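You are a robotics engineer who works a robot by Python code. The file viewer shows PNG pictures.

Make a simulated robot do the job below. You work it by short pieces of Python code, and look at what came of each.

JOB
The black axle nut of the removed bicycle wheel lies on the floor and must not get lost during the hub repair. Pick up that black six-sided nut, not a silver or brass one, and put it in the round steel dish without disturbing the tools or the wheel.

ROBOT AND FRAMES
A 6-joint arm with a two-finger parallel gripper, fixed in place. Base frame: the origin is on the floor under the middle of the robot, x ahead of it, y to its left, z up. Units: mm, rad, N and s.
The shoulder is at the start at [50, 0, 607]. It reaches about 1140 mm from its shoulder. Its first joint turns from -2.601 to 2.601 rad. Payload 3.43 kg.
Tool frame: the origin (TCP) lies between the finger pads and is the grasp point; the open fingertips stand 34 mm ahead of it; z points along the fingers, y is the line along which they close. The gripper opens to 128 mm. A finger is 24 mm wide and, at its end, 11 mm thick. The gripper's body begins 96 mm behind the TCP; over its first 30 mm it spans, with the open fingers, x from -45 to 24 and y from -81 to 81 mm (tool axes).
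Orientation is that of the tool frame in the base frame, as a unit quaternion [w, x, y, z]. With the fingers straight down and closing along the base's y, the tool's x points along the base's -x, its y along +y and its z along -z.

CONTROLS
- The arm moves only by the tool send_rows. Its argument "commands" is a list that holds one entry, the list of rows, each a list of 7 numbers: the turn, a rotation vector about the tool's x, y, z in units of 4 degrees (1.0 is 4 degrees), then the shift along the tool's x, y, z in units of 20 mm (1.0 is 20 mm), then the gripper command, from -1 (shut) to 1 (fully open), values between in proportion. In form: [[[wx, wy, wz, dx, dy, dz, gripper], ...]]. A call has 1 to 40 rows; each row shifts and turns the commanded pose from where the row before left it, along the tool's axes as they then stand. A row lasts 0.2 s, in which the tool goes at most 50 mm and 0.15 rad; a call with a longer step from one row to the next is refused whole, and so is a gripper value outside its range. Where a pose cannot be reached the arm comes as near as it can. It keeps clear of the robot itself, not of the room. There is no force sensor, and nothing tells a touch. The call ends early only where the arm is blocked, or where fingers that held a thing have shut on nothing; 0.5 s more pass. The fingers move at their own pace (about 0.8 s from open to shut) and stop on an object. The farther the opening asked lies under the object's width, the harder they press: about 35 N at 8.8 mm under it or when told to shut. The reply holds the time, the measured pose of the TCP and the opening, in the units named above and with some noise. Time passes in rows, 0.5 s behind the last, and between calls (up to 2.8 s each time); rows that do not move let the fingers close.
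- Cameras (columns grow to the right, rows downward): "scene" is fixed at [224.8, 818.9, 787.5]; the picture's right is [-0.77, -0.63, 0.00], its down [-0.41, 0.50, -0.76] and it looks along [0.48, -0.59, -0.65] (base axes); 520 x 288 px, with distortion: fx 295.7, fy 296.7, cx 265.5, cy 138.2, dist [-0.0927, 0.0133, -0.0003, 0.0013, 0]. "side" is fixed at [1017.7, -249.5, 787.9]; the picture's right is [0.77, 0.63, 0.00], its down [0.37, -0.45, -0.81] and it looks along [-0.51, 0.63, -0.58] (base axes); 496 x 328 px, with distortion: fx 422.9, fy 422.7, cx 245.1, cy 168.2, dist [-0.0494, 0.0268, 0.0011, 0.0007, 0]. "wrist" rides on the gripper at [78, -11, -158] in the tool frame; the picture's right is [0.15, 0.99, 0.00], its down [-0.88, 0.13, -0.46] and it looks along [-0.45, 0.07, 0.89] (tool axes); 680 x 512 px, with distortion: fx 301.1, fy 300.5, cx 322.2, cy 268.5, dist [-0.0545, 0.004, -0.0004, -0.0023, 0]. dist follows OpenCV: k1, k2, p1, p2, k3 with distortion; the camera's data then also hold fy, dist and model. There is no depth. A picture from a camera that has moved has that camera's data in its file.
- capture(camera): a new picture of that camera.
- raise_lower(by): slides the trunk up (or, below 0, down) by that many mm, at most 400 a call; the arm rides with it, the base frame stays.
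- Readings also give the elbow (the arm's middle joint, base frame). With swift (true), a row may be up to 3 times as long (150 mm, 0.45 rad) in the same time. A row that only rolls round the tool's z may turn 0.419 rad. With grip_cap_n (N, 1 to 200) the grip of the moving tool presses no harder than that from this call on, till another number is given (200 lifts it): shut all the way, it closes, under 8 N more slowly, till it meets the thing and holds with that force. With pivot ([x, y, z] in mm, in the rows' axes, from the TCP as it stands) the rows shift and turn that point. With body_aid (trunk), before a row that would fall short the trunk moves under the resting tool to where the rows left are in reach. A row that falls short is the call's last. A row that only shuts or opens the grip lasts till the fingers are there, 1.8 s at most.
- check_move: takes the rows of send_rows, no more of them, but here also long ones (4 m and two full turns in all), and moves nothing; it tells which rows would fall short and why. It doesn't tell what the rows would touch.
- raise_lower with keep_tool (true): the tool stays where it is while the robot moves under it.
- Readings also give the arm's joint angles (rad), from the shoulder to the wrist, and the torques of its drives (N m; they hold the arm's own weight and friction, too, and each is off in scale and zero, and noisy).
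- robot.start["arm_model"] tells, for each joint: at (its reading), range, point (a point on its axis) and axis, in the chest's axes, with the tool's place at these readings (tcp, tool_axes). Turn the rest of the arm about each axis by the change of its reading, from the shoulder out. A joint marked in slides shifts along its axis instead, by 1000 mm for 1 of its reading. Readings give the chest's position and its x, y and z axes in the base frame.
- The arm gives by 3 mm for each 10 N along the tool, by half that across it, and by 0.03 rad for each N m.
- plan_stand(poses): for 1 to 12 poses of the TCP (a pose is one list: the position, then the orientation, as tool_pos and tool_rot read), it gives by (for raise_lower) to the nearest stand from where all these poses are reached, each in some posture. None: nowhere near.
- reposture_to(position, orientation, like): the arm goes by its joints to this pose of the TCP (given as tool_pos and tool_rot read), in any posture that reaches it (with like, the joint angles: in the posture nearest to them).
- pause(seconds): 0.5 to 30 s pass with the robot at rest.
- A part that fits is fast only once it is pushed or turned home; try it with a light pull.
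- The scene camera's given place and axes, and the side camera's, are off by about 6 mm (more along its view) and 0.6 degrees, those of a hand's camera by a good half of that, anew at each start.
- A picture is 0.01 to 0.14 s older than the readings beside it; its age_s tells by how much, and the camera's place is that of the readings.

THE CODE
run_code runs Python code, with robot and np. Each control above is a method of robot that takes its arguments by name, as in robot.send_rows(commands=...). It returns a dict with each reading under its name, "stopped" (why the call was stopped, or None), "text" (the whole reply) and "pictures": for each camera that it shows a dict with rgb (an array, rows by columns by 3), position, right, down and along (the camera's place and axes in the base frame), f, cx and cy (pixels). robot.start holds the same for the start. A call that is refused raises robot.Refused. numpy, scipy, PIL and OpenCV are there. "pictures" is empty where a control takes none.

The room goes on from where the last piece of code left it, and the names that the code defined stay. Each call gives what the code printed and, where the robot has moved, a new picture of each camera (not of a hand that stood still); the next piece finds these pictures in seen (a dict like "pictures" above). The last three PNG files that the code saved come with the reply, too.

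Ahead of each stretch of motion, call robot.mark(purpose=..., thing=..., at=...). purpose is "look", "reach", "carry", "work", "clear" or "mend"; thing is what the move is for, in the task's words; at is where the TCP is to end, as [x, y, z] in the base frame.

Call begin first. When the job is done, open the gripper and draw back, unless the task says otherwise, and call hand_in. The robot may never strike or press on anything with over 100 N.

Request:
begin()

```text
The code runs in /workdir/runs/start0.
t: 0.0
tool_pos: [625.6, -27.6, 448.7]
tool_rot: [0.0, 0.001, 1.0, 0.0]
opening: 127.9
joint angles: [0.047, 1.723, 0.0, 0.063, 0.0, -1.723, -0.047]
joint torques: [-1.81, 11.82, -1.21, 2.98, -0.21, -0.03, -0.07]
elbow: [525.2, -22.7, 679.0]
trunk travel left (down, up): [-82.0, 628.0]
chest position: [0.7, -0.4, 606.2]
chest axes: [[1.0, 0.0, 0.0001], [0.0, 1.0, 0.0], [-0.0001, 0.0, 1.0]]
at 0 s; pictures: scene, wrist, side
```

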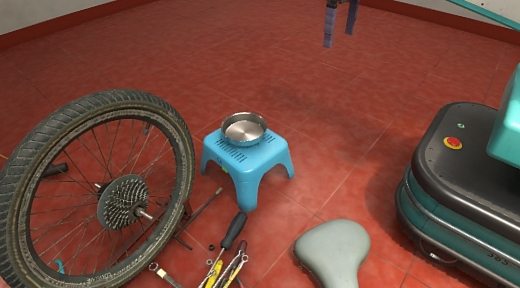

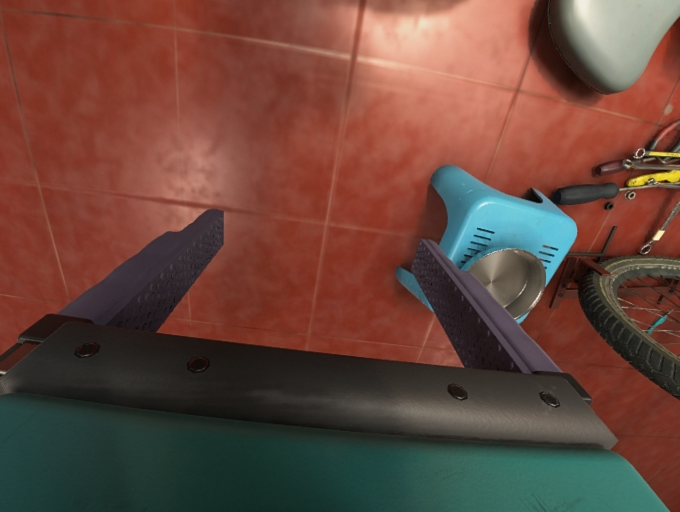

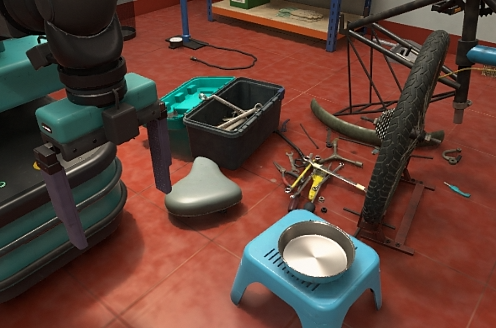

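```python
import cv2
from PIL import Image
print(robot.start.keys())
print(robot.start['text'])
print(robot.start['arm_model'])
P=robot.start['pictures']
for k,v in P.items():
    print(k,{a:b for a,b in v.items() if a!='rgb'})
def crop(pic,x0,y0,x1,y1,s,name):
    im=Image.fromarray(pic['rgb'] if isinstance(pic,dict) else pic).crop((x0,y0,x1,y1)).resize(((x1-x0)*s,(y1-y0)*s),Image.BICUBIC); im.save(name)
crop(P['scene'],140,180,290,288,7,'a.png')
crop(P['side'],260,130,400,240,7,'b.png')
crop(P['wrist'],540,120,680,280,6,'c.png')
```

```text
dict_keys(['stopped', 'text', 't', 'tool_pos', 'tool_rot', 'opening', 'joint angles', 'joint torques', 'elbow', 'trunk travel left (down, up)', 'chest position', 'chest axes', 'pictures', 'arm_model'])
t: 0.0
tool_pos: [625.6, -27.6, 448.7]
tool_rot: [0.0, 0.001, 1.0, 0.0]
opening: 127.9
joint angles: [0.047, 1.723, 0.0, 0.063, 0.0, -1.723, -0.047]
joint torques: [-1.81, 11.82, -1.21, 2.98, -0.21, -0.03, -0.07]
elbow: [525.2, -22.7, 679.0]
trunk travel left (down, up): [-82.0, 628.0]
chest position: [0.7, -0.4, 606.2]
chest axes: [[1.0, 0.0, 0.0001], [0.0, 1.0, 0.0], [-0.0001, 0.0, 1.0]]
{'at': [0.04695, 1.72229, 0.0, 0.06336, 0.0, -1.72229, -0.04695], 'range': [[-2.56563, 2.56563], [0.66323, 2.40855], [0.0, 0.0], [0.0, 0.38397], [-2.86234, 2.86234], [-2.00713, 2.00713], [-3.00197, 3.00197]], 'point': [[50.0, 0.0, -129.9], [50.1, 0.0, 0.1], [445.0, -18.6, 60.5], [527.3, -22.4, 73.1], [527.3, -22.4, 73.1], [626.1, -27.1, 88.2], [626.1, -27.1, 23.2]], 'axis': [[-0.0001, 0.0, -1.0], [-0.0469, -0.9989, 0.0], [0.0, 0.0, 0.0], [0.9875, -0.0464, 0.1509], [0.9875, -0.0464, 0.1509], [-0.0469, -0.9989, 0.0], [-0.0001, 0.0, -1.0]], 'slides': [False, False, False, True, False, False, False], 'tcp': [626.1, -27.1, -157.8], 'tool_axes': [[-1.0,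 0.0, 0.0001], [0.0, 1.0, 0.0], [-0.0001, 0.0, -1.0]]}
scene {'position': array([224.8, 818.9, 787.5]), 'right': array([-0.773 , -0.6345,  0.    ]), 'down': array([-0.4116,  0.5014, -0.761 ]), 'along': array([ 0.4828, -0.5882, -0.6487]), 'f': 295.7, 'cx': 265.5, 'cy': 138.2, 'fy': 296.7, 'dist': array([-0.0927,  0.0133, -0.0003,  0.0013,  0.    ]), 'model': 'radial', 'age_s': 0.019}
wrist {'position': array([547.7, -39.4, 607.8]), 'right': array([-1.48e-01,  9.89e-01, -2.00e-04]), 'down': array([0.8814, 0.132 , 0.4536]), 'along': array([ 0.4486,  0.0669, -0.8913]), 'f': 301.1, 'cx': 322.2, 'cy': 268.5, 'fy': 300.5, 'dist': array([-0.0545,  0.004 , -0.0004, -0.0023,  0.    ]), 'model': 'radial', 'age_s': 0.025}
side {'position': array([1017.7, -249.5,  787.9]), 'right': array([0.7747, 0.6324, 0.    ]), 'down': array([ 0.3679, -0.4507, -0.8134]), 'along': array([-0.5143,  0.6301, -0.5817]), 'f': 422.9, 'cx': 245.1, 'cy': 168.2, 'fy': 422.7, 'dist': array([-0.0494,  0.0268,  0.0011,  0.0007,  0.    ]), 'model': 'radial', 'age_s': 0.052}
at 0 s; pictures: a.png, b.png, c.png
```

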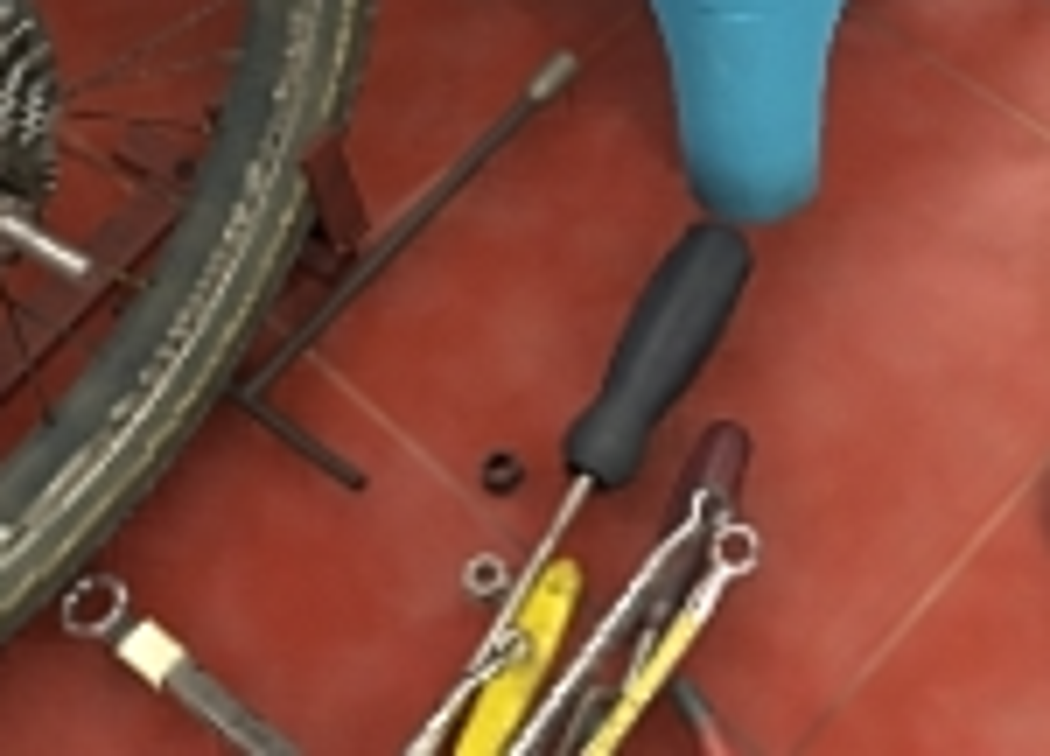

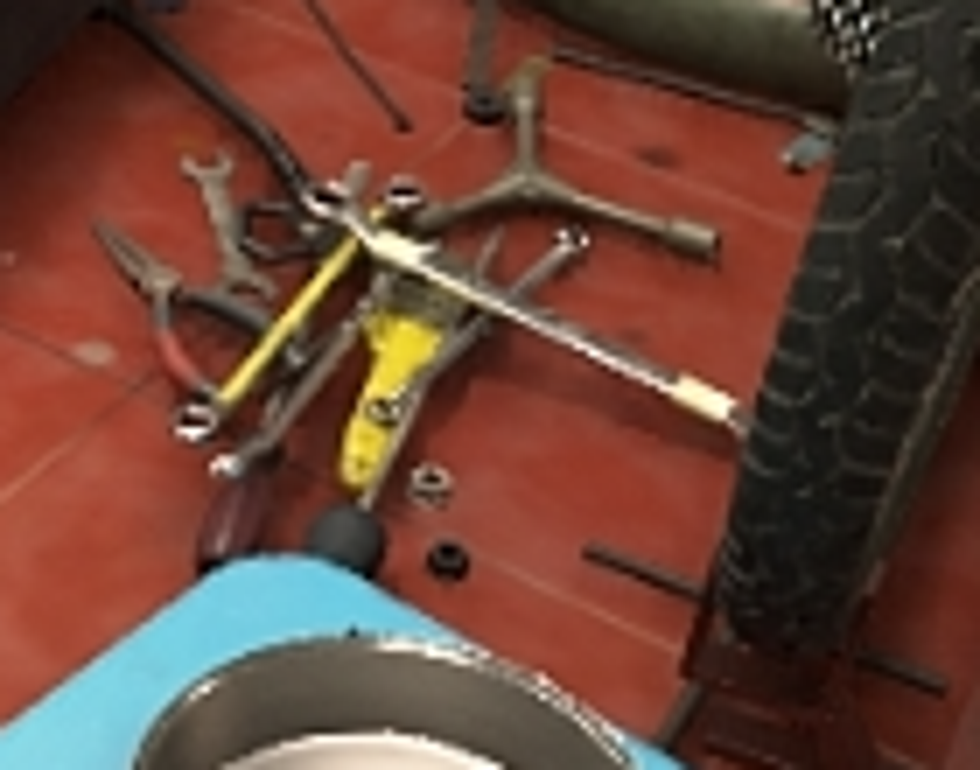

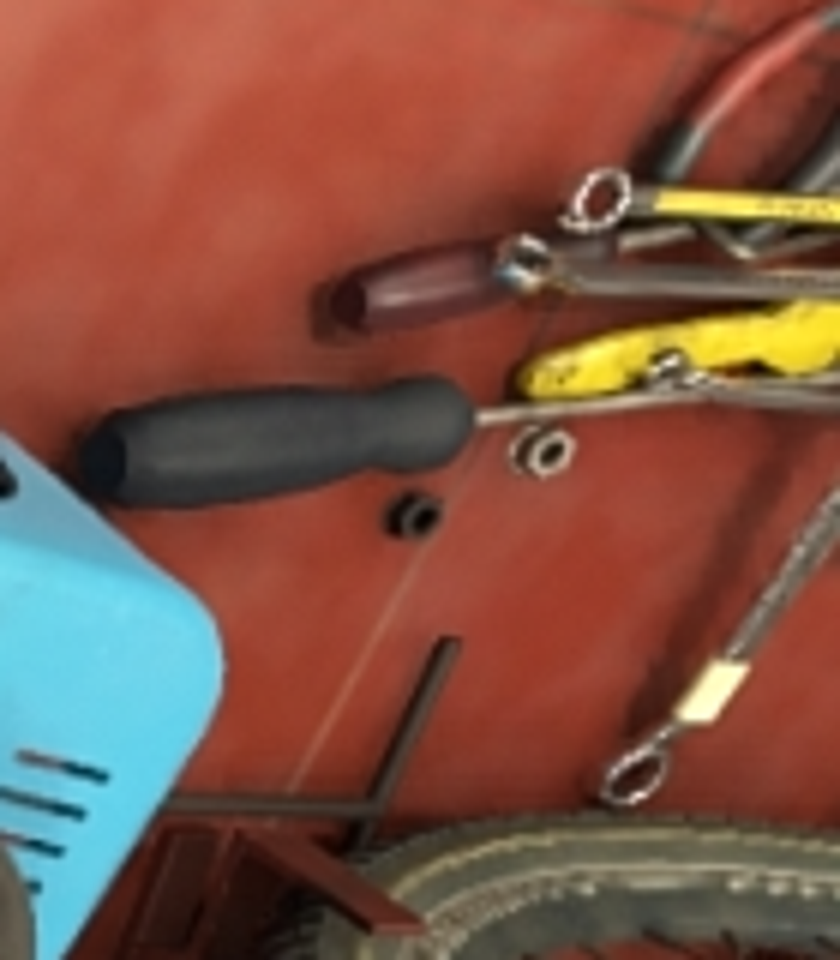

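```python
from scipy.spatial.transform import Rotation as Rot
def KD(p):
    return np.array([[p['f'],0,p['cx']],[0,p['fy'],p['cy']],[0,0,1.]]),np.array(p['dist'],float)
def RC(p): return np.array([p['right'],p['down'],p['along']],float)
def ray(p,u,v):
    K,D=KD(p)
    n=cv2.undistortPointsIter(np.array([[[u,v]]],float),K,D,None,None,(3,100,1e-9))[0,0]
    d=RC(p).T@np.array([n[0],n[1],1]); return np.array(p['position'],float),d/np.linalg.norm(d)
def onz(p,u,v,z):
    o,d=ray(p,u,v); return o+d*(z-o[2])/d[2]
def proj(p,X):
    K,D=KD(p); X=np.atleast_2d(np.array(X,float))
    Xc=(X-p['position'])@RC(p).T
    return cv2.projectPoints(Xc,np.zeros(3),np.zeros(3),K,D)[0][:,0]
def tri(obs):
    A=np.zeros((3,3));b=np.zeros(3);rs=[ray(*o) for o in obs]
    for o,d in rs:
        M=np.eye(3)-np.outer(d,d);A+=M;b+=M@o
    X=np.linalg.solve(A,b)
    return X.round(1),[round(float(np.linalg.norm(np.cross(X-o,d))),1) for o,d in rs]
S,D_,W=P['scene'],P['side'],P['wrist']
def a(u,v): return (S,140+(u+.5)/7-.5,180+(v+.5)/7-.5)
def b(u,v): return (D_,260+(u+.5)/7-.5,130+(v+.5)/7-.5)
def c(u,v): return (W,540+(u+.5)/6-.5,120+(v+.5)/6-.5)
for n,o in dict(black=[a(502,471),b(448,560),c(413,515)],silver=[a(486,575),b(430,484),c(543,452)],neck=[a(588,475),b(365,510),c(475,416)],tend=[a(362,483),b(588,550),c(450,640)],ring=[a(735,548),b(196,420),c(603,198)],ring2=[a(94,603),c(634,772)],hend=[a(718,240),c(100,460)]).items():
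    print(n,tri(o),[onz(*x,5).round(1) for x in o])
crop(S,190,95,305,215,8,'a.png')
crop(D_,220,195,400,328,6,'b.png')
crop(W,420,180,600,340,6,'c.png')
```

```text
black (array([617.2, 584.1,   8.3]), [3.6, 5.9, 8.1]) [array([622.6, 581.3,   5. ]), array([622. , 583.2,   5. ]), array([610.1, 591.4,   5. ])]
silver (array([587.8, 619.5,   9.9]), [3.8, 6.0, 8.3]) [array([594.1, 616.8,   5. ]), array([591.7, 619.8,   5. ]), array([580.3, 629.1,   5. ])]
neck (array([581.8, 569.6,  25.5]), [3.7, 8.3, 9.6]) [array([594.1, 559.6,   5. ]), array([579.7, 588.6,   5. ]), array([573.4, 595. ,   5. ])]
tend (array([657.5, 625.4,   8.3]), [3.4, 6.3, 8.2]) [array([662.7, 622.5,   5. ]), array([662.7, 624.1,   5. ]), array([650.8, 633.7,   5. ])]
ring (array([509. , 558.9,  40.9]), [3.3, 6.3, 8.3]) [array([526.1, 544.5,   5. ]), array([492.4, 593.8,   5. ]), array([497.9, 600.4,   5. ])]
ring2 (array([688. , 728.2,  21.6]), [5.0, 5.0]) [array([704. , 727.1,   5. ]), array([687. , 745.6,   5. ])]
hend (array([615.2, 448.9,  25.1]), [5.4, 5.4]) [array([631.4, 439.9,   5. ]), array([612.3, 462.6,   5. ])]
at 0 s; pictures: a.png, b.png, c.png
```

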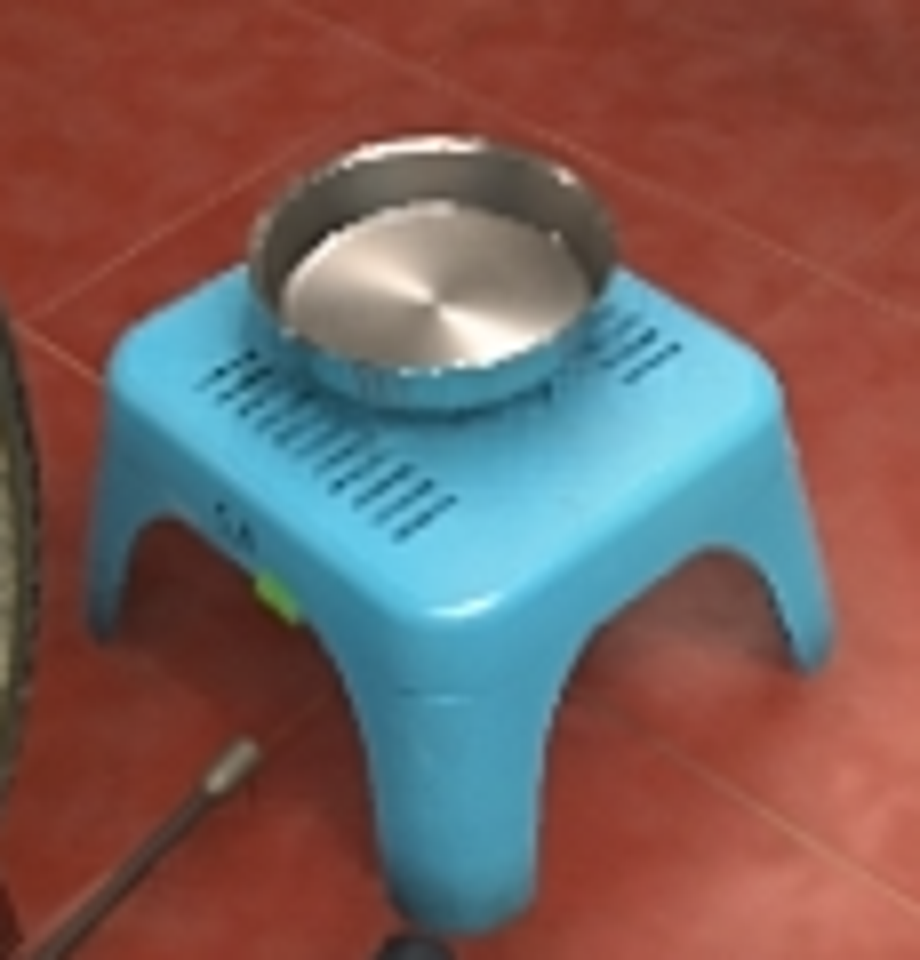

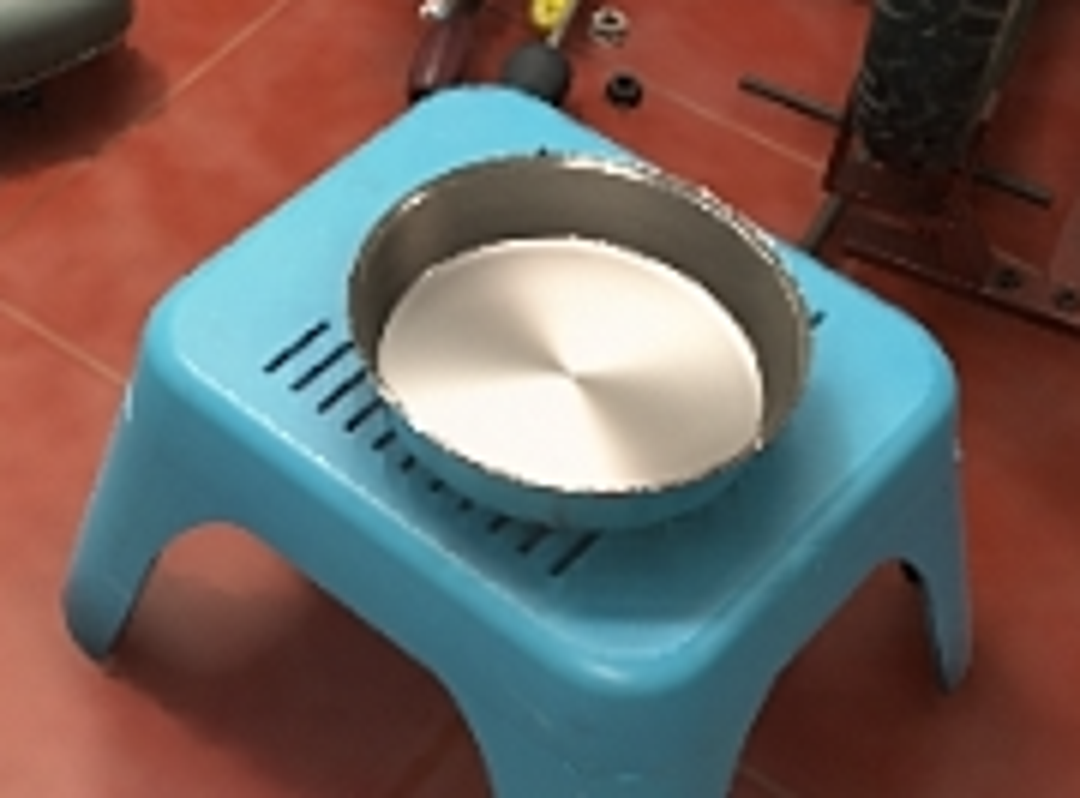

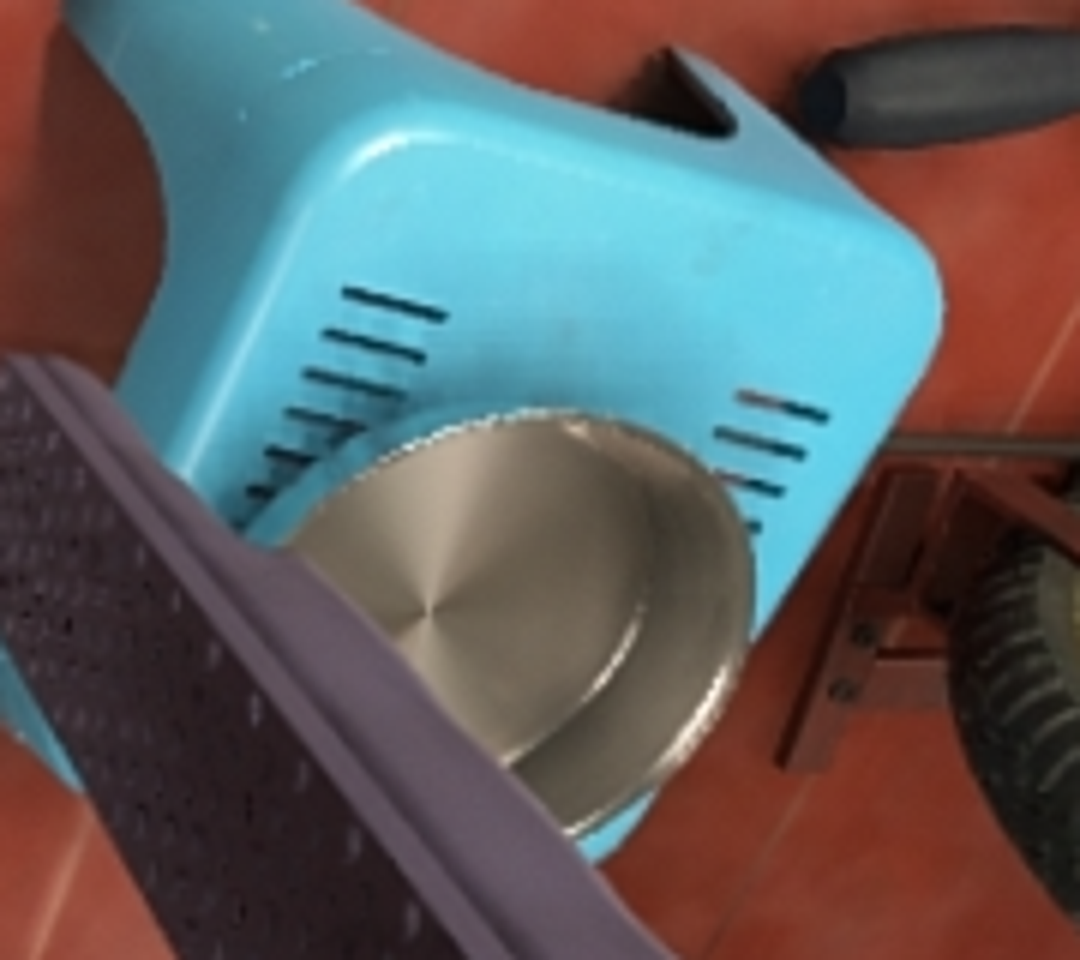

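```python
def mk(p,x0,y0,s): return lambda u,v:(p,x0+(u+.5)/s-.5,y0+(v+.5)/s-.5)
a2,b2,c2=mk(S,190,95,8),mk(D_,220,195,6),mk(W,420,180,6)
print('dish centre',tri([a2(436,307),b2(574,376),c2(431,610)]))
print('slot',tri([a2(678,346),b2(322,325),c2(445,316)]),tri([a2(678,346),b2(268,370),c2(345,291)]))
for z in (190,200,210,220):
    for pts in ([a2(250,265),a2(430,137),a2(620,255),a2(440,372),a2(300,175),a2(565,180),a2(290,338)],[b2(348,295),b2(560,155),b2(812,350),b2(600,493),b2(415,200),b2(730,210),b2(410,420)],[c2(540,410),c2(755,600),c2(575,835),c2(400,455),c2(690,740),c2(700,465)]):
        X=np.array([onz(*p,z) for p in pts])[:,:2]
        s=np.linalg.lstsq(np.c_[2*X,np.ones(len(X))],(X**2).sum(1),rcond=None)[0]
        print(z,s[:2].round(1),np.sqrt(s[2]+s[0]**2+s[1]**2).round(1))
print('stool corner near',tri([a2(455,620),b2(465,88),c2(930,260)]))
crop(S,0,80,220,288,5,'a.png')
crop(D_,320,0,496,270,4,'b.png')
# rectified floor views
def rect(p,x0,x1,y0,y1,z,s):
    xs=np.arange(x1,x0,-1/s);ys=np.arange(y1,y0,-1/s)
    XX,YY=np.meshgrid(xs,ys,indexing='ij')
    uv=proj(p,np.c_[XX.ravel(),YY.ravel(),np.full(XX.size,z)]).reshape(*XX.shape,2).astype(np.float32)
    return cv2.remap(p['rgb'],uv[...,0],uv[...,1],cv2.INTER_CUBIC)
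Image.fromarray(np.hstack([rect(p,520,740,480,680,10,2.5) for p in (S,D_,W)])).save('c.png')
```

```text
dish centre (array([757.4, 283.2, 164.6]), [3.7, 5.4, 6.3])
slot (array([671.3, 246.3, 166.1]), [10.9, 13.8, 8.2]) (array([672.3, 228.8, 153.9]), [3.4, 5.1, 5.8])
190 [765.9 274.4] 76.4
190 [760.8 283. ] 73.8
190 [753.3 289.6] 74.4
200 [756.8 283.5] 75.1
200 [765.1 274.1] 72.6
200 [748.4 281.7] 72.6
210 [747.8 292.6] 73.8
210 [769.4 265.2] 71.3
210 [743.5 273.8] 70.9
220 [738.7 301.7] 72.5
220 [773.7 256.3] 70.1
220 [738.6 266. ] 69.1
stool corner near (array([640.9, 396.3, 148.4]), [4.9, 5.1, 8.1])
at 0 s; pictures: a.png, b.png, c.png
```

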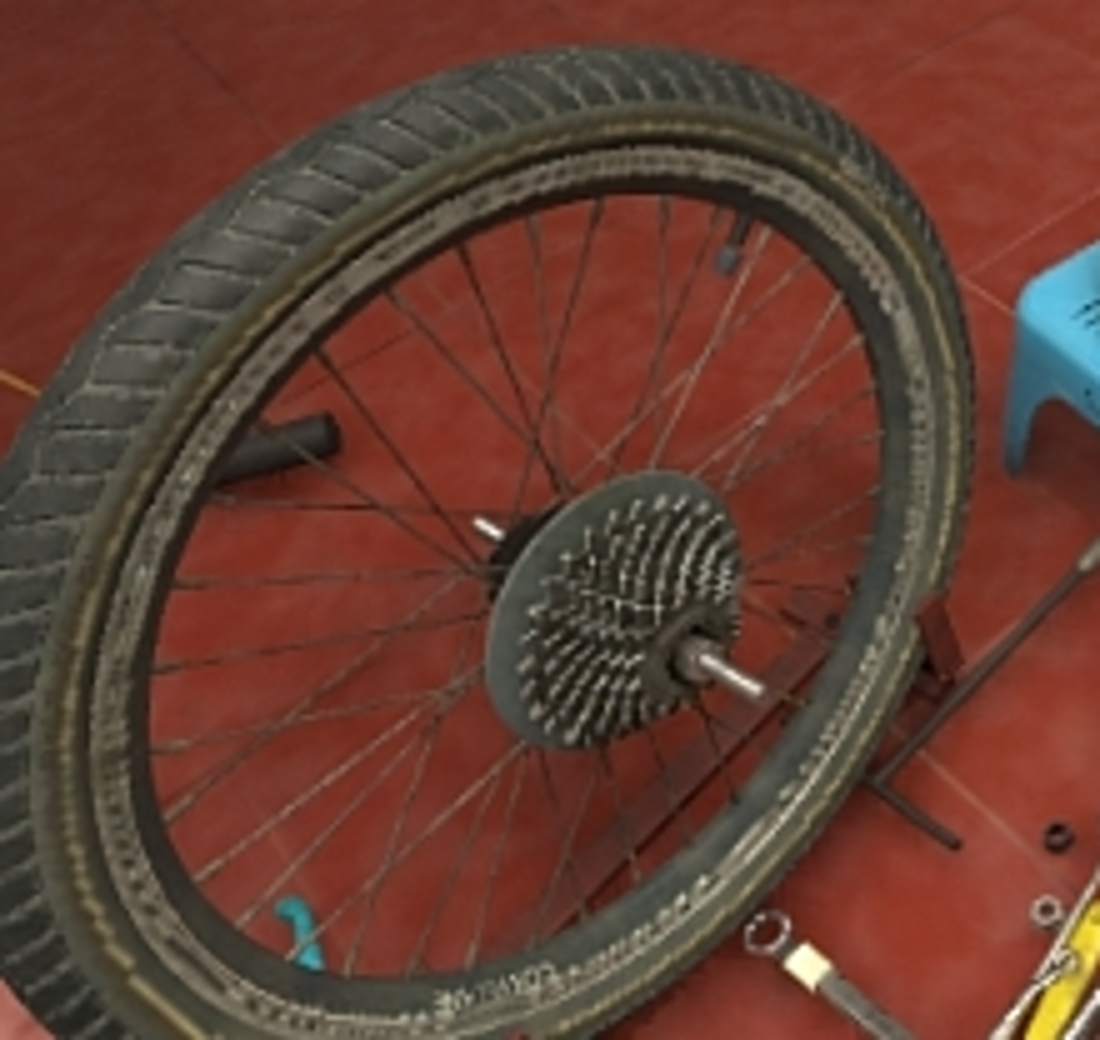

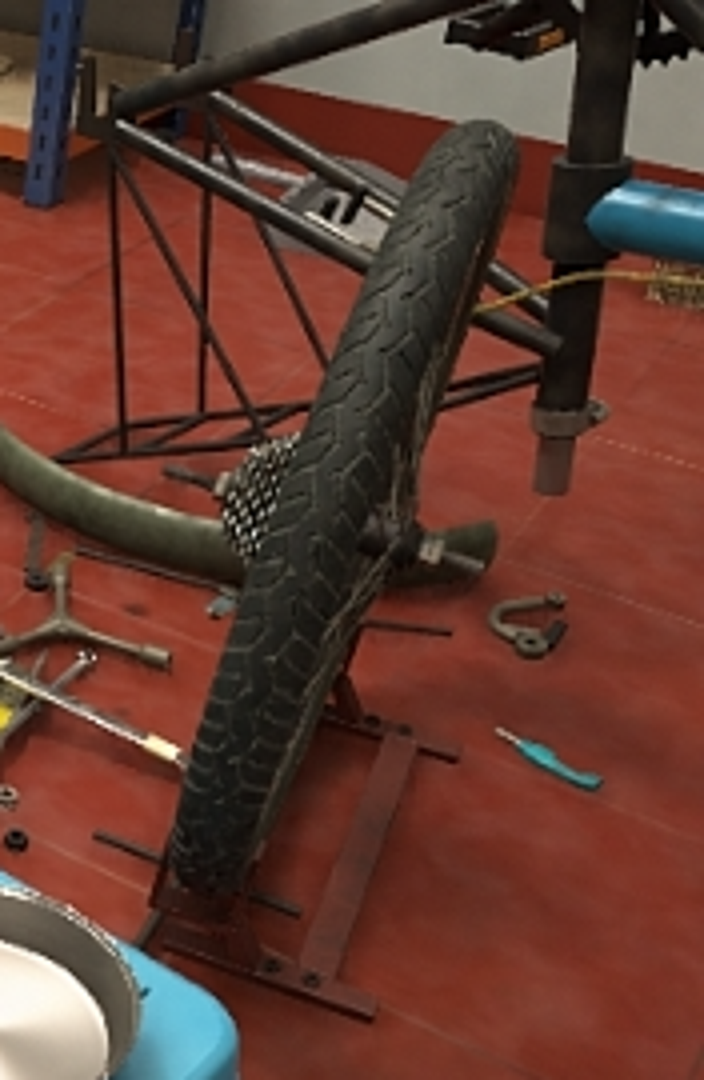

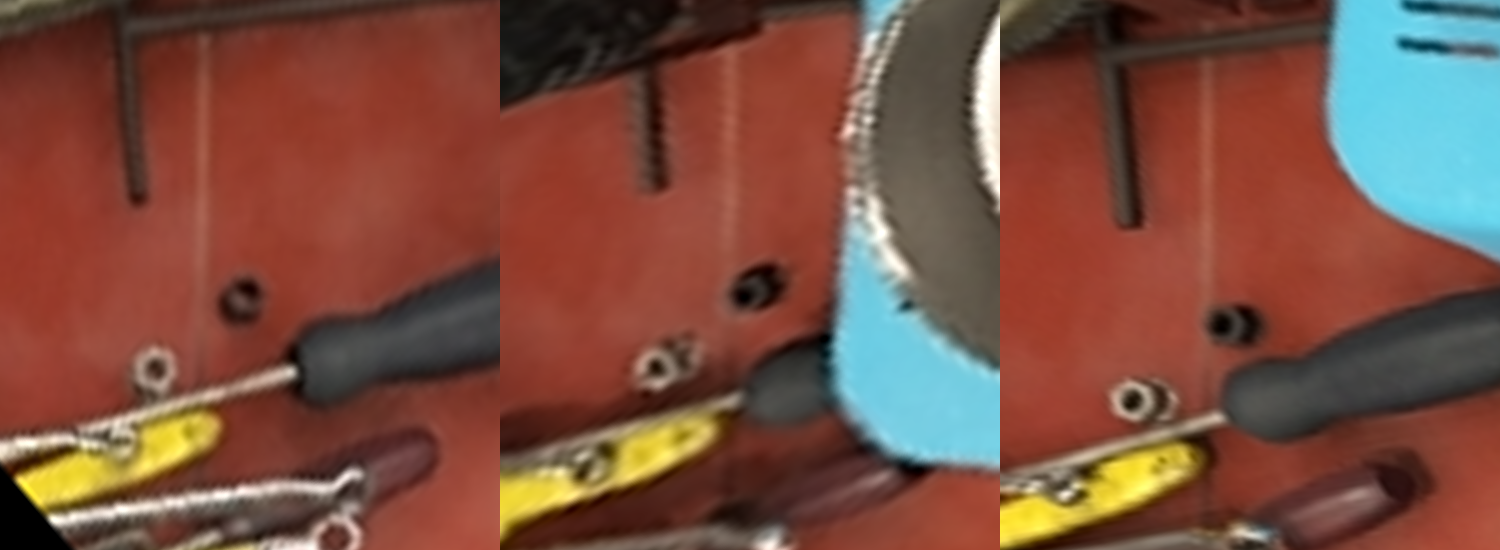

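```python
a3,b3=mk(S,0,80,5),mk(D_,320,0,4)
e1=tri([a3(762,693),b3(165,472)]);e2=tri([a3(478,522),b3(487,572)])
print(e1,e2)
wc=(e1[0]+e2[0])/2; wn=(e1[0]-e2[0]);print(np.linalg.norm(wn));wn/=np.linalg.norm(wn);print(wc,wn)
for q in [a3(600,48),a3(972,400),a3(850,130),a3(300,145),a3(50,410),a3(880,770)]:
    o,d=ray(*q); X=o+d*((wc-o)@wn)/(d@wn); print(X.round(),np.linalg.norm(X-wc).round())
print('nut dist',(np.array([618,584,5])-wc)@wn)
crop(D_,150,60,400,230,5,'a.png')
crop(S,140,220,270,288,10,'b.png')
def Rdown(yaw): return Rot.from_euler('z',yaw,degrees=True)*Rot.from_matrix(np.diag([-1,1,-1.]))
def q_(R): x=R.as_quat(); return [float(x[3]),*map(float,x[:3])]
for yaw in (-45,-15,0,15,45,75):
    print(yaw,robot.plan_stand(poses=[[618,584,36]+q_(Rdown(yaw)),[618,584,280]+q_(Rdown(yaw)),[757,283,200]+q_(Rdown(yaw)),[757,283,330]+q_(Rdown(yaw))])['text'])
```

```text
(array([639. , 694.1, 256.9]), [1.5, 1.5]) (array([840.8, 727.5, 245. ]), [2.0, 2.0])
204.89121503861503
[739.9  710.8  250.95] [-0.9849129  -0.16301333  0.0580796 ]
[770. 616. 488.] 257.0
[774. 478. 184.] 244.0
[781. 509. 386.] 246.0
[752. 734. 513.] 263.0
[732. 840. 478.] 262.0
[740. 620.  -0.] 267.0
nut dist 126.44629490394335
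-45 by: None
-15 by: None
0 by: None
15 by: None
45 by: None
75 by: None
at 0 s; pictures: scene, wrist, side, a.png, b.png
```

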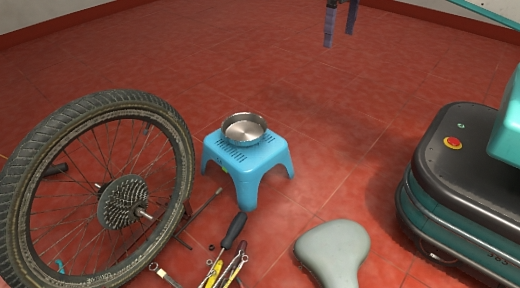

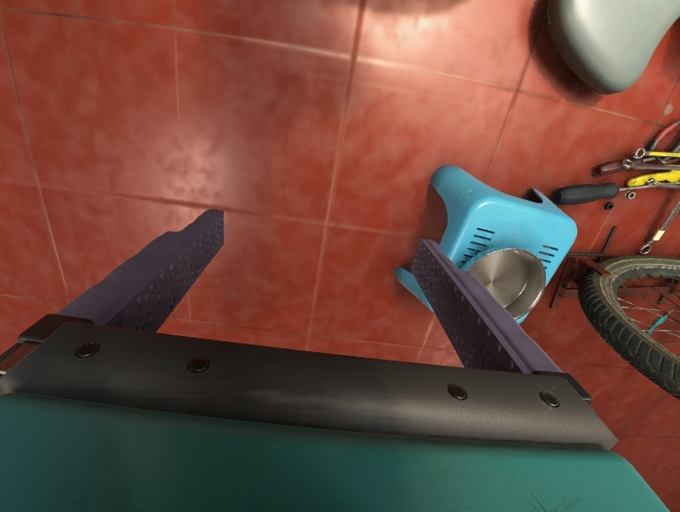

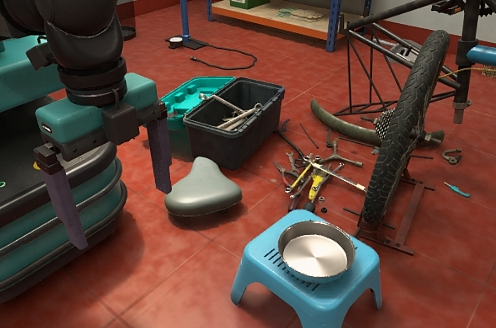

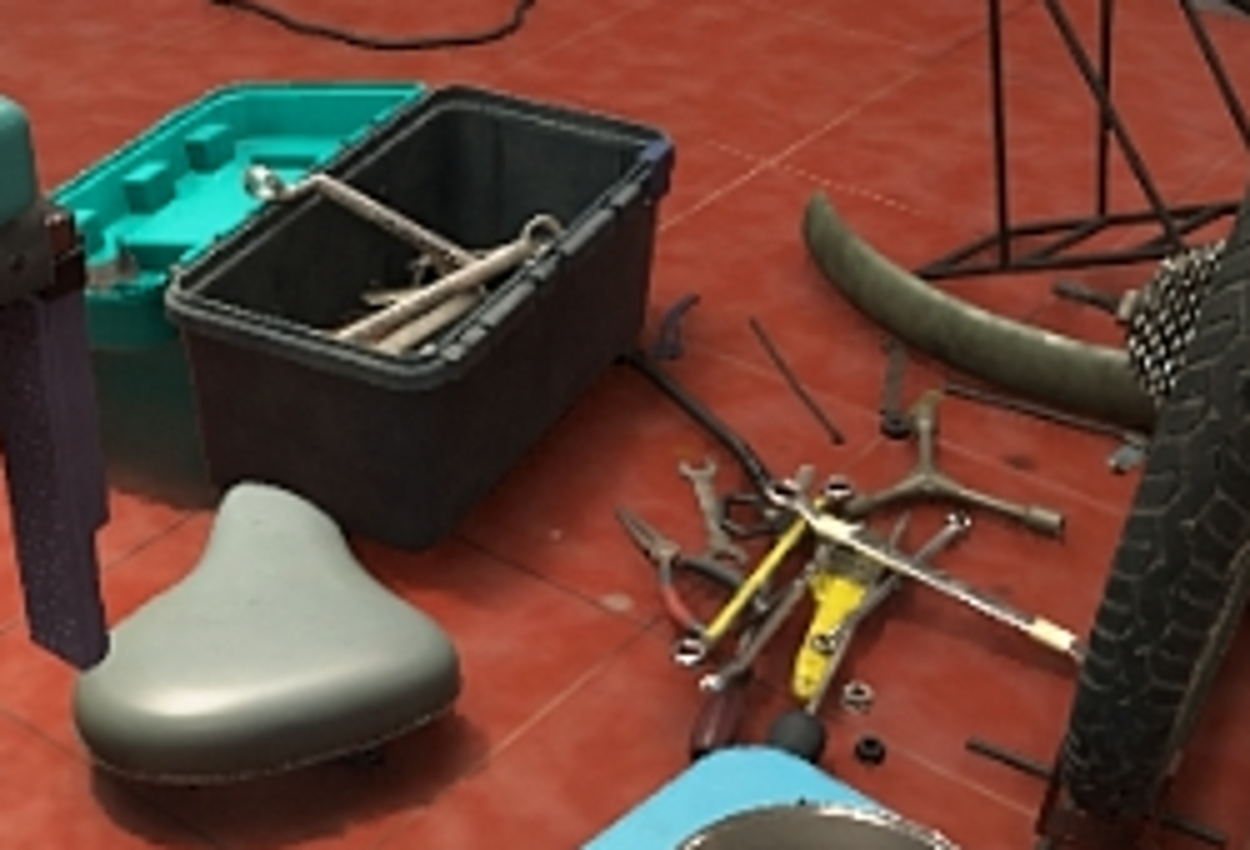

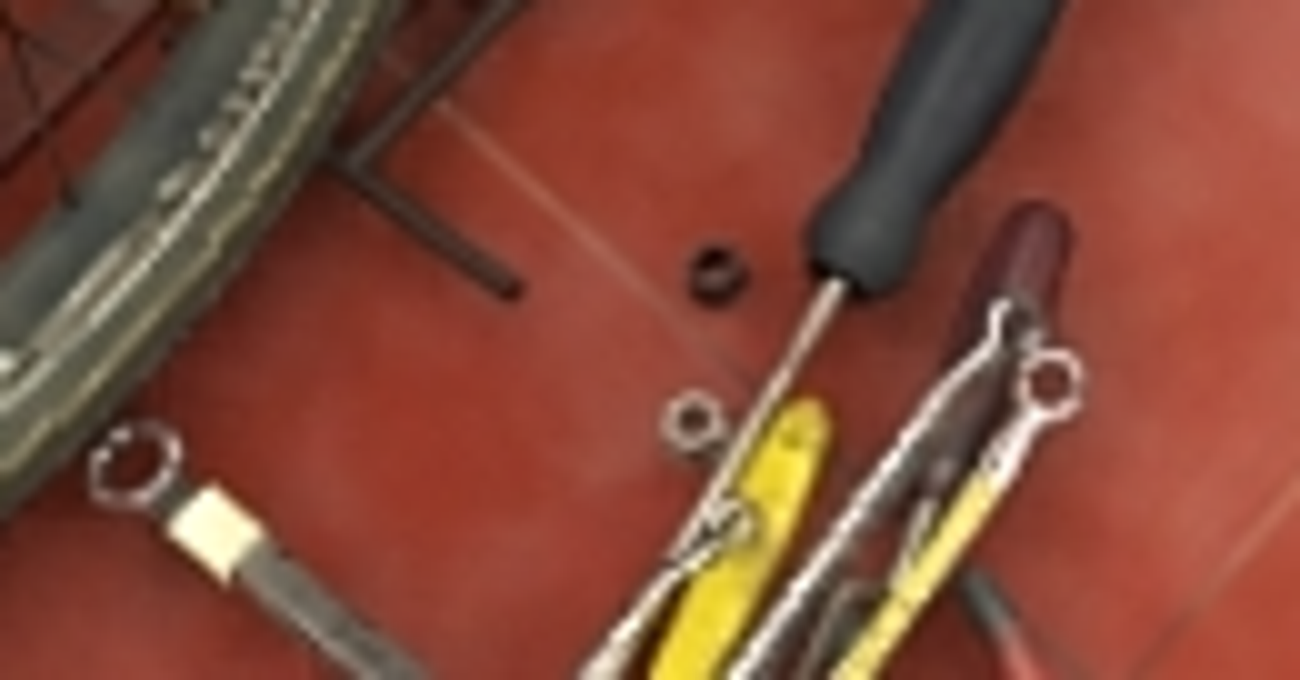

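```python
def Rq(q): return Rot.from_quat([q[1],q[2],q[3],q[0]])
def rows_between(poses,grips):
    rows=[]
    for (p0,R0),(p1,R1),g in zip(poses[:-1],poses[1:],grips):
        w=(R0.inv()*R1).as_rotvec()/np.radians(4)
        d=R0.inv().apply(np.array(p1,float)-np.array(p0,float))/20
        rows.append([*map(float,w),*map(float,d),float(g)])
    return rows
p0=np.array(robot.start['tool_pos']);R0=Rq(robot.start['tool_rot'])
print(q_(Rdown(15)))
for p in ([618,584,36],[618,584,150],[618,584,280],[757,283,200],[757,283,330],list(p0)):
    r=robot.plan_stand(poses=[list(map(float,p))+q_(Rdown(15))]); print(p,r['text'])
    r=robot.check_move(commands=[rows_between([(p0,R0),(p,Rdown(15))],[0])]); print(r['text'])
```

```text
[0.0, -0.13052619222005157, 0.9914448613738104, 0.0]
[618, 584, 36] by: None
every row is in reach
[618, 584, 150] by: 0.0
every row is in reach
[618, 584, 280] by: 0.0
every row is in reach
[757, 283, 200] by: 0.0
every row is in reach
[757, 283, 330] by: 0.0
every row is in reach
[np.float64(625.6), np.float64(-27.6), np.float64(448.7)] by: 0.0
every row is in reach
at 0 s; pictures: scene, wrist, side
```

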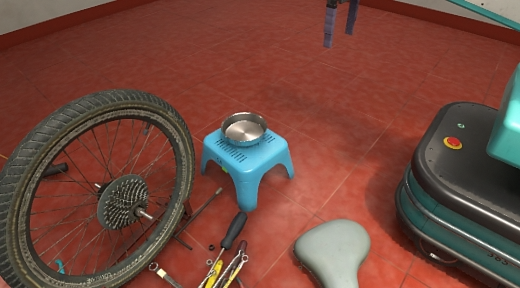

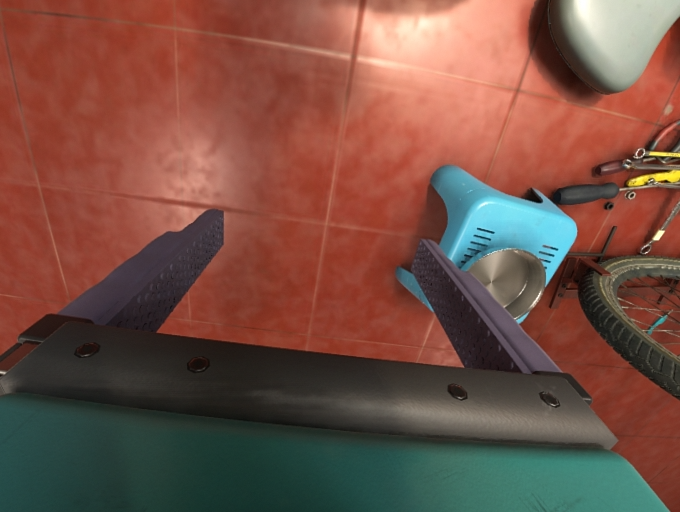

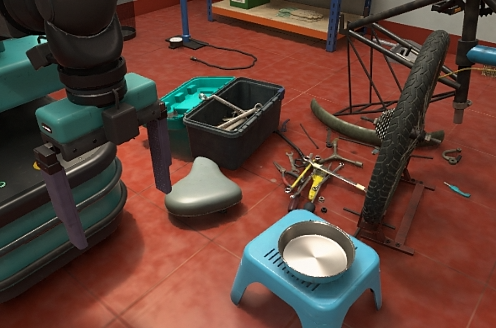

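```python
def draw(pic,pts,x0,y0,x1,y1,s,name,lines=()):
    im=np.array(Image.fromarray(pic['rgb']).crop((x0,y0,x1,y1)).resize(((x1-x0)*s,(y1-y0)*s),Image.BICUBIC))
    uv=(proj(pic,pts)-[x0,y0]+.5)*s-.5
    for u,v in uv: cv2.circle(im,(int(round(u)),int(round(v))),3,(0,255,0),-1)
    for i,j in lines: cv2.line(im,tuple(int(t) for t in uv[i]),tuple(int(t) for t in uv[j]),(255,255,0),1)
    Image.fromarray(im).save(name)
tips=np.array([[x,y,34] for y in (-75,-64,64,75) for x in (-12,12)],float)
draw(W,p0+R0.apply(tips),140,180,500,320,4,'a.png')
box=np.array([[x,y,z] for x in (-45,24) for y in (-81,81) for z in (-96,-160)],float)
E=[(i,j) for i in range(8) for j in range(i) if bin(i^j).count('1')==1]
draw(D_,p0+R0.apply(np.r_[box,tips,[[0,0,-246],[0,0,-181],[78,-11,-158]]]),0,0,220,270,4,'b.png',E)
print(R0.inv().apply(W['position']-p0))
```

```text
[  77.87624422  -11.95577624 -159.1       ]
at 0 s; pictures: a.png, b.png
```

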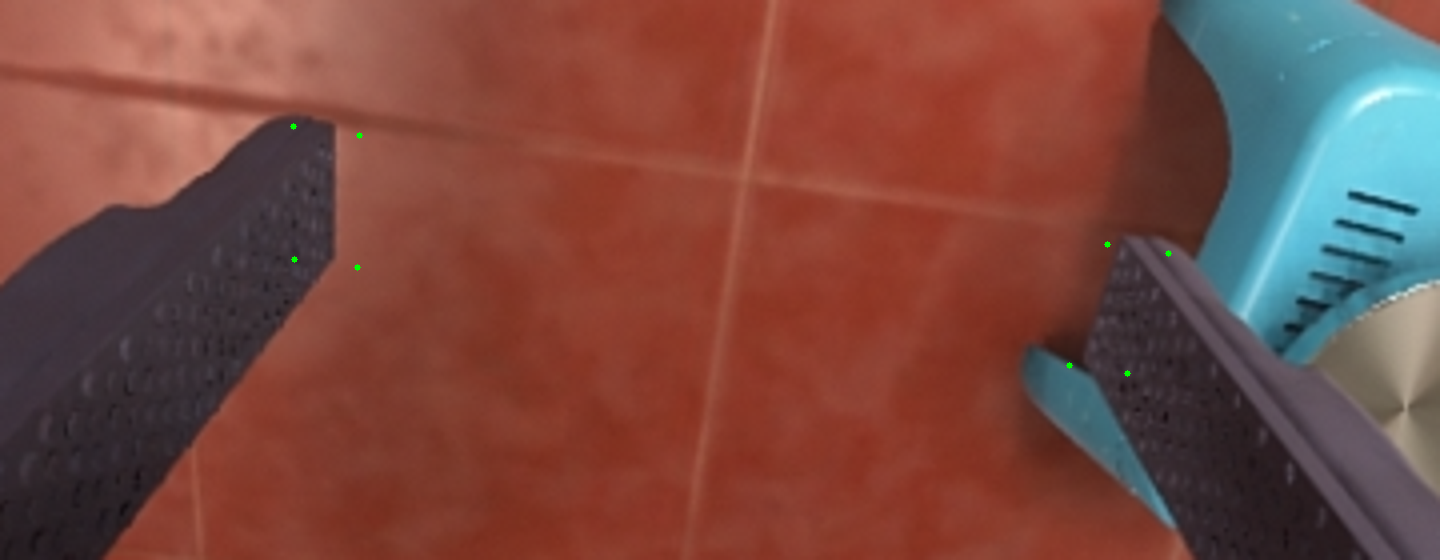

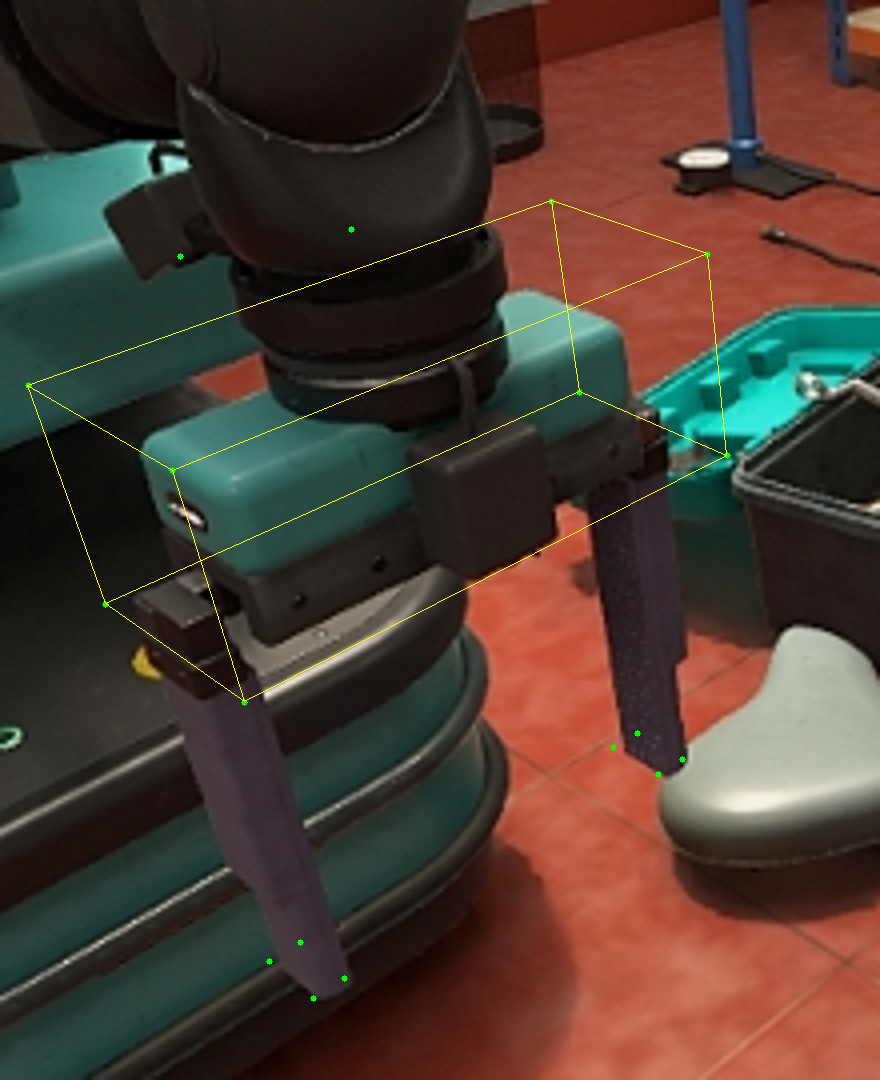

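```python
from scipy.spatial.transform import Slerp
from scipy.special import comb
def bez(ctrl,n):
    C=np.array(ctrl,float);k=len(C)-1;t=np.linspace(0,1,800)[:,None]
    Pt=sum(comb(k,i)*t**i*(1-t)**(k-i)*C[i] for i in range(k+1))
    s=np.r_[0,np.cumsum(np.linalg.norm(np.diff(Pt,axis=0),axis=1))]
    m=(np.arange(n)+.5)/n; v=np.sin(np.pi/2*np.minimum(1,np.minimum(m,1-m)/0.3)); f=np.r_[0,np.cumsum(v)]/v.sum()
    return np.array([np.interp(f*s[-1],s,Pt[:,i]) for i in range(3)]).T,f
def g_(mm): return mm/64-1
def plan(ctrl,Ra,Rb,n,ga,gb):
    pts,f=bez(ctrl,n); sl=Slerp([0,1],Rot.concatenate([Ra,Rb]))
    poses=[(p,sl(min(1,x))) for p,x in zip(pts,f)]
    rows=rows_between(poses,[ga+(gb-ga)*min(1,(i+1)/(0.7*n)) for i in range(n)])
    print('max step',np.linalg.norm(np.diff(pts,axis=0),axis=1).max().round(1))
    return rows
hover=np.array([615,580,105.])
rows=plan([p0,[625,250,445],[605,570,370],hover],R0,Rdown(20),24,1,g_(38))
print(robot.check_move(commands=[rows])['text'])
robot.mark(purpose='reach',thing='black axle nut',at=list(hover))
r=robot.send_rows(commands=[rows]);print(r['text'])
```

```text
max step 41.1
every row is in reach
t: 5.2
tool_pos: [613.6, 581.3, 105.6]
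tool_rot: [-0.001, -0.175, 0.985, 0.0]
opening: 37.7
joint angles: [-0.799, 1.265, 0.0, 0.33, 0.002, -1.265, 0.447]
joint torques: [-1.76, 16.88, -1.16, -9.84, -0.18, 0.1, -0.07]
elbow: [548.9, 512.6, 384.5]
joints allow a turn about the tool's z of: [2.443, -3.316]
trunk travel left (down, up): [-82.0, 628.0]
chest position: [0.7, -0.4, 606.2]
chest axes: [[1.0, 0.0, 0.0001], [0.0, 1.0, -0.0001], [-0.0001, 0.0001, 1.0]]
at 5 s; pictures: scene, wrist, side
```

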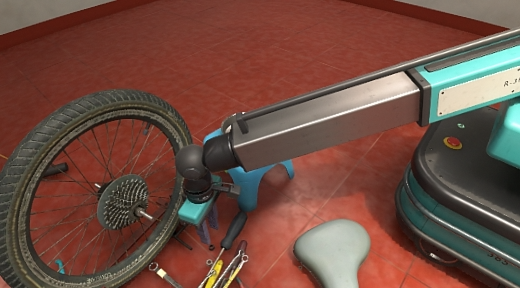

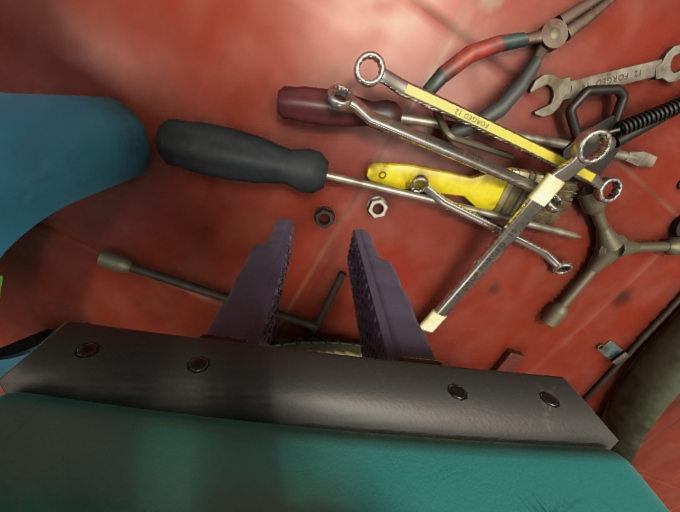

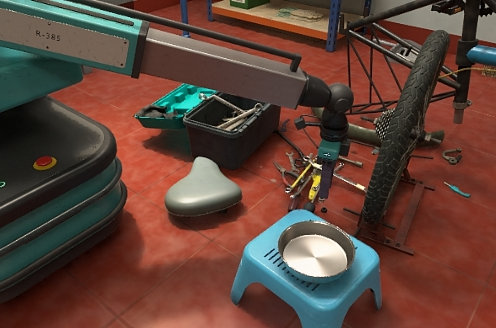

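```python
def avgcap(cam,n=6):
    rs=[robot.capture(camera=cam) for _ in range(n)]
    ps=[x['pictures'][cam] for x in rs]
    p=dict(ps[0]);p['rgb']=np.mean([x['rgb'] for x in ps],0).round().astype(np.uint8)
    for k in ('position','right','down','along'): p[k]=np.mean([x[k] for x in ps],0)
    if 'tool_pos' in rs[0]:
        p['tp']=np.mean([x['tool_pos'] for x in rs],0);p['tR']=Rot.concatenate([Rq(x['tool_rot']) for x in rs]).mean()
        print('tool',p['tp'].round(2),np.std([x['tool_pos'] for x in rs],0).round(2),(p['tR']*Rdown(0).inv()).as_rotvec(degrees=True).round(2),np.mean([x['opening'] for x in rs]))
    return p
W1=avgcap('wrist')
print(W1['position'],W1['tR'].inv().apply(W1['position']-W1['tp']))
tips=np.array([[x,y,34] for y in (-18.9,18.9) for x in (-12,12)],float)
draw(W1,W1['tp']+W1['tR'].apply(tips),260,170,400,290,8,'a.png')
im=rect(W1,575,645,550,640,10,12); Image.fromarray((255*(im/255.)**0.6).astype(np.uint8)).save('b.png')
print(onz(W1,324,216,10),onz(W1,377,207,10))
```

```text
Traceback (most recent call last):
  File "code8", line 12, in <module>
    print(W1['position'],W1['tR'].inv().apply(W1['position']-W1['tp']))
                         ~~^^^^^^
KeyError: 'tR'
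at 5 s; pictures: none, as the robot has not moved
```

```python
x=robot.capture(camera='wrist');print(x.keys(),x['text'])
W1['tp']=np.array(r['tool_pos']);W1['tR']=Rq(r['tool_rot'])
print(W1['position'],seen['wrist']['position'],W1['tR'].inv().apply(W1['position']-W1['tp']))
tips=np.array([[x,y,34] for y in (-18.9,18.9) for x in (-12,12)],float)
draw(W1,W1['tp']+W1['tR'].apply(tips),260,170,400,290,8,'a.png')
im=rect(W1,575,645,550,640,10,12); Image.fromarray((255*(im/255.)**0.6).astype(np.uint8)).save('b.png')
print(onz(W1,324,216,10),onz(W1,377,207,10))
```

```text
dict_keys(['stopped', 'text', 'taken', 'pictures']) taken
[544.  543.3 263.8] [544.  543.3 263.8] [  78.74123561  -11.64495814 -158.04939976]
[611.8937554  582.53496059  10.        ] [582.94761948 618.75342123  10.        ]
at 5 s; pictures: a.png, b.png
```

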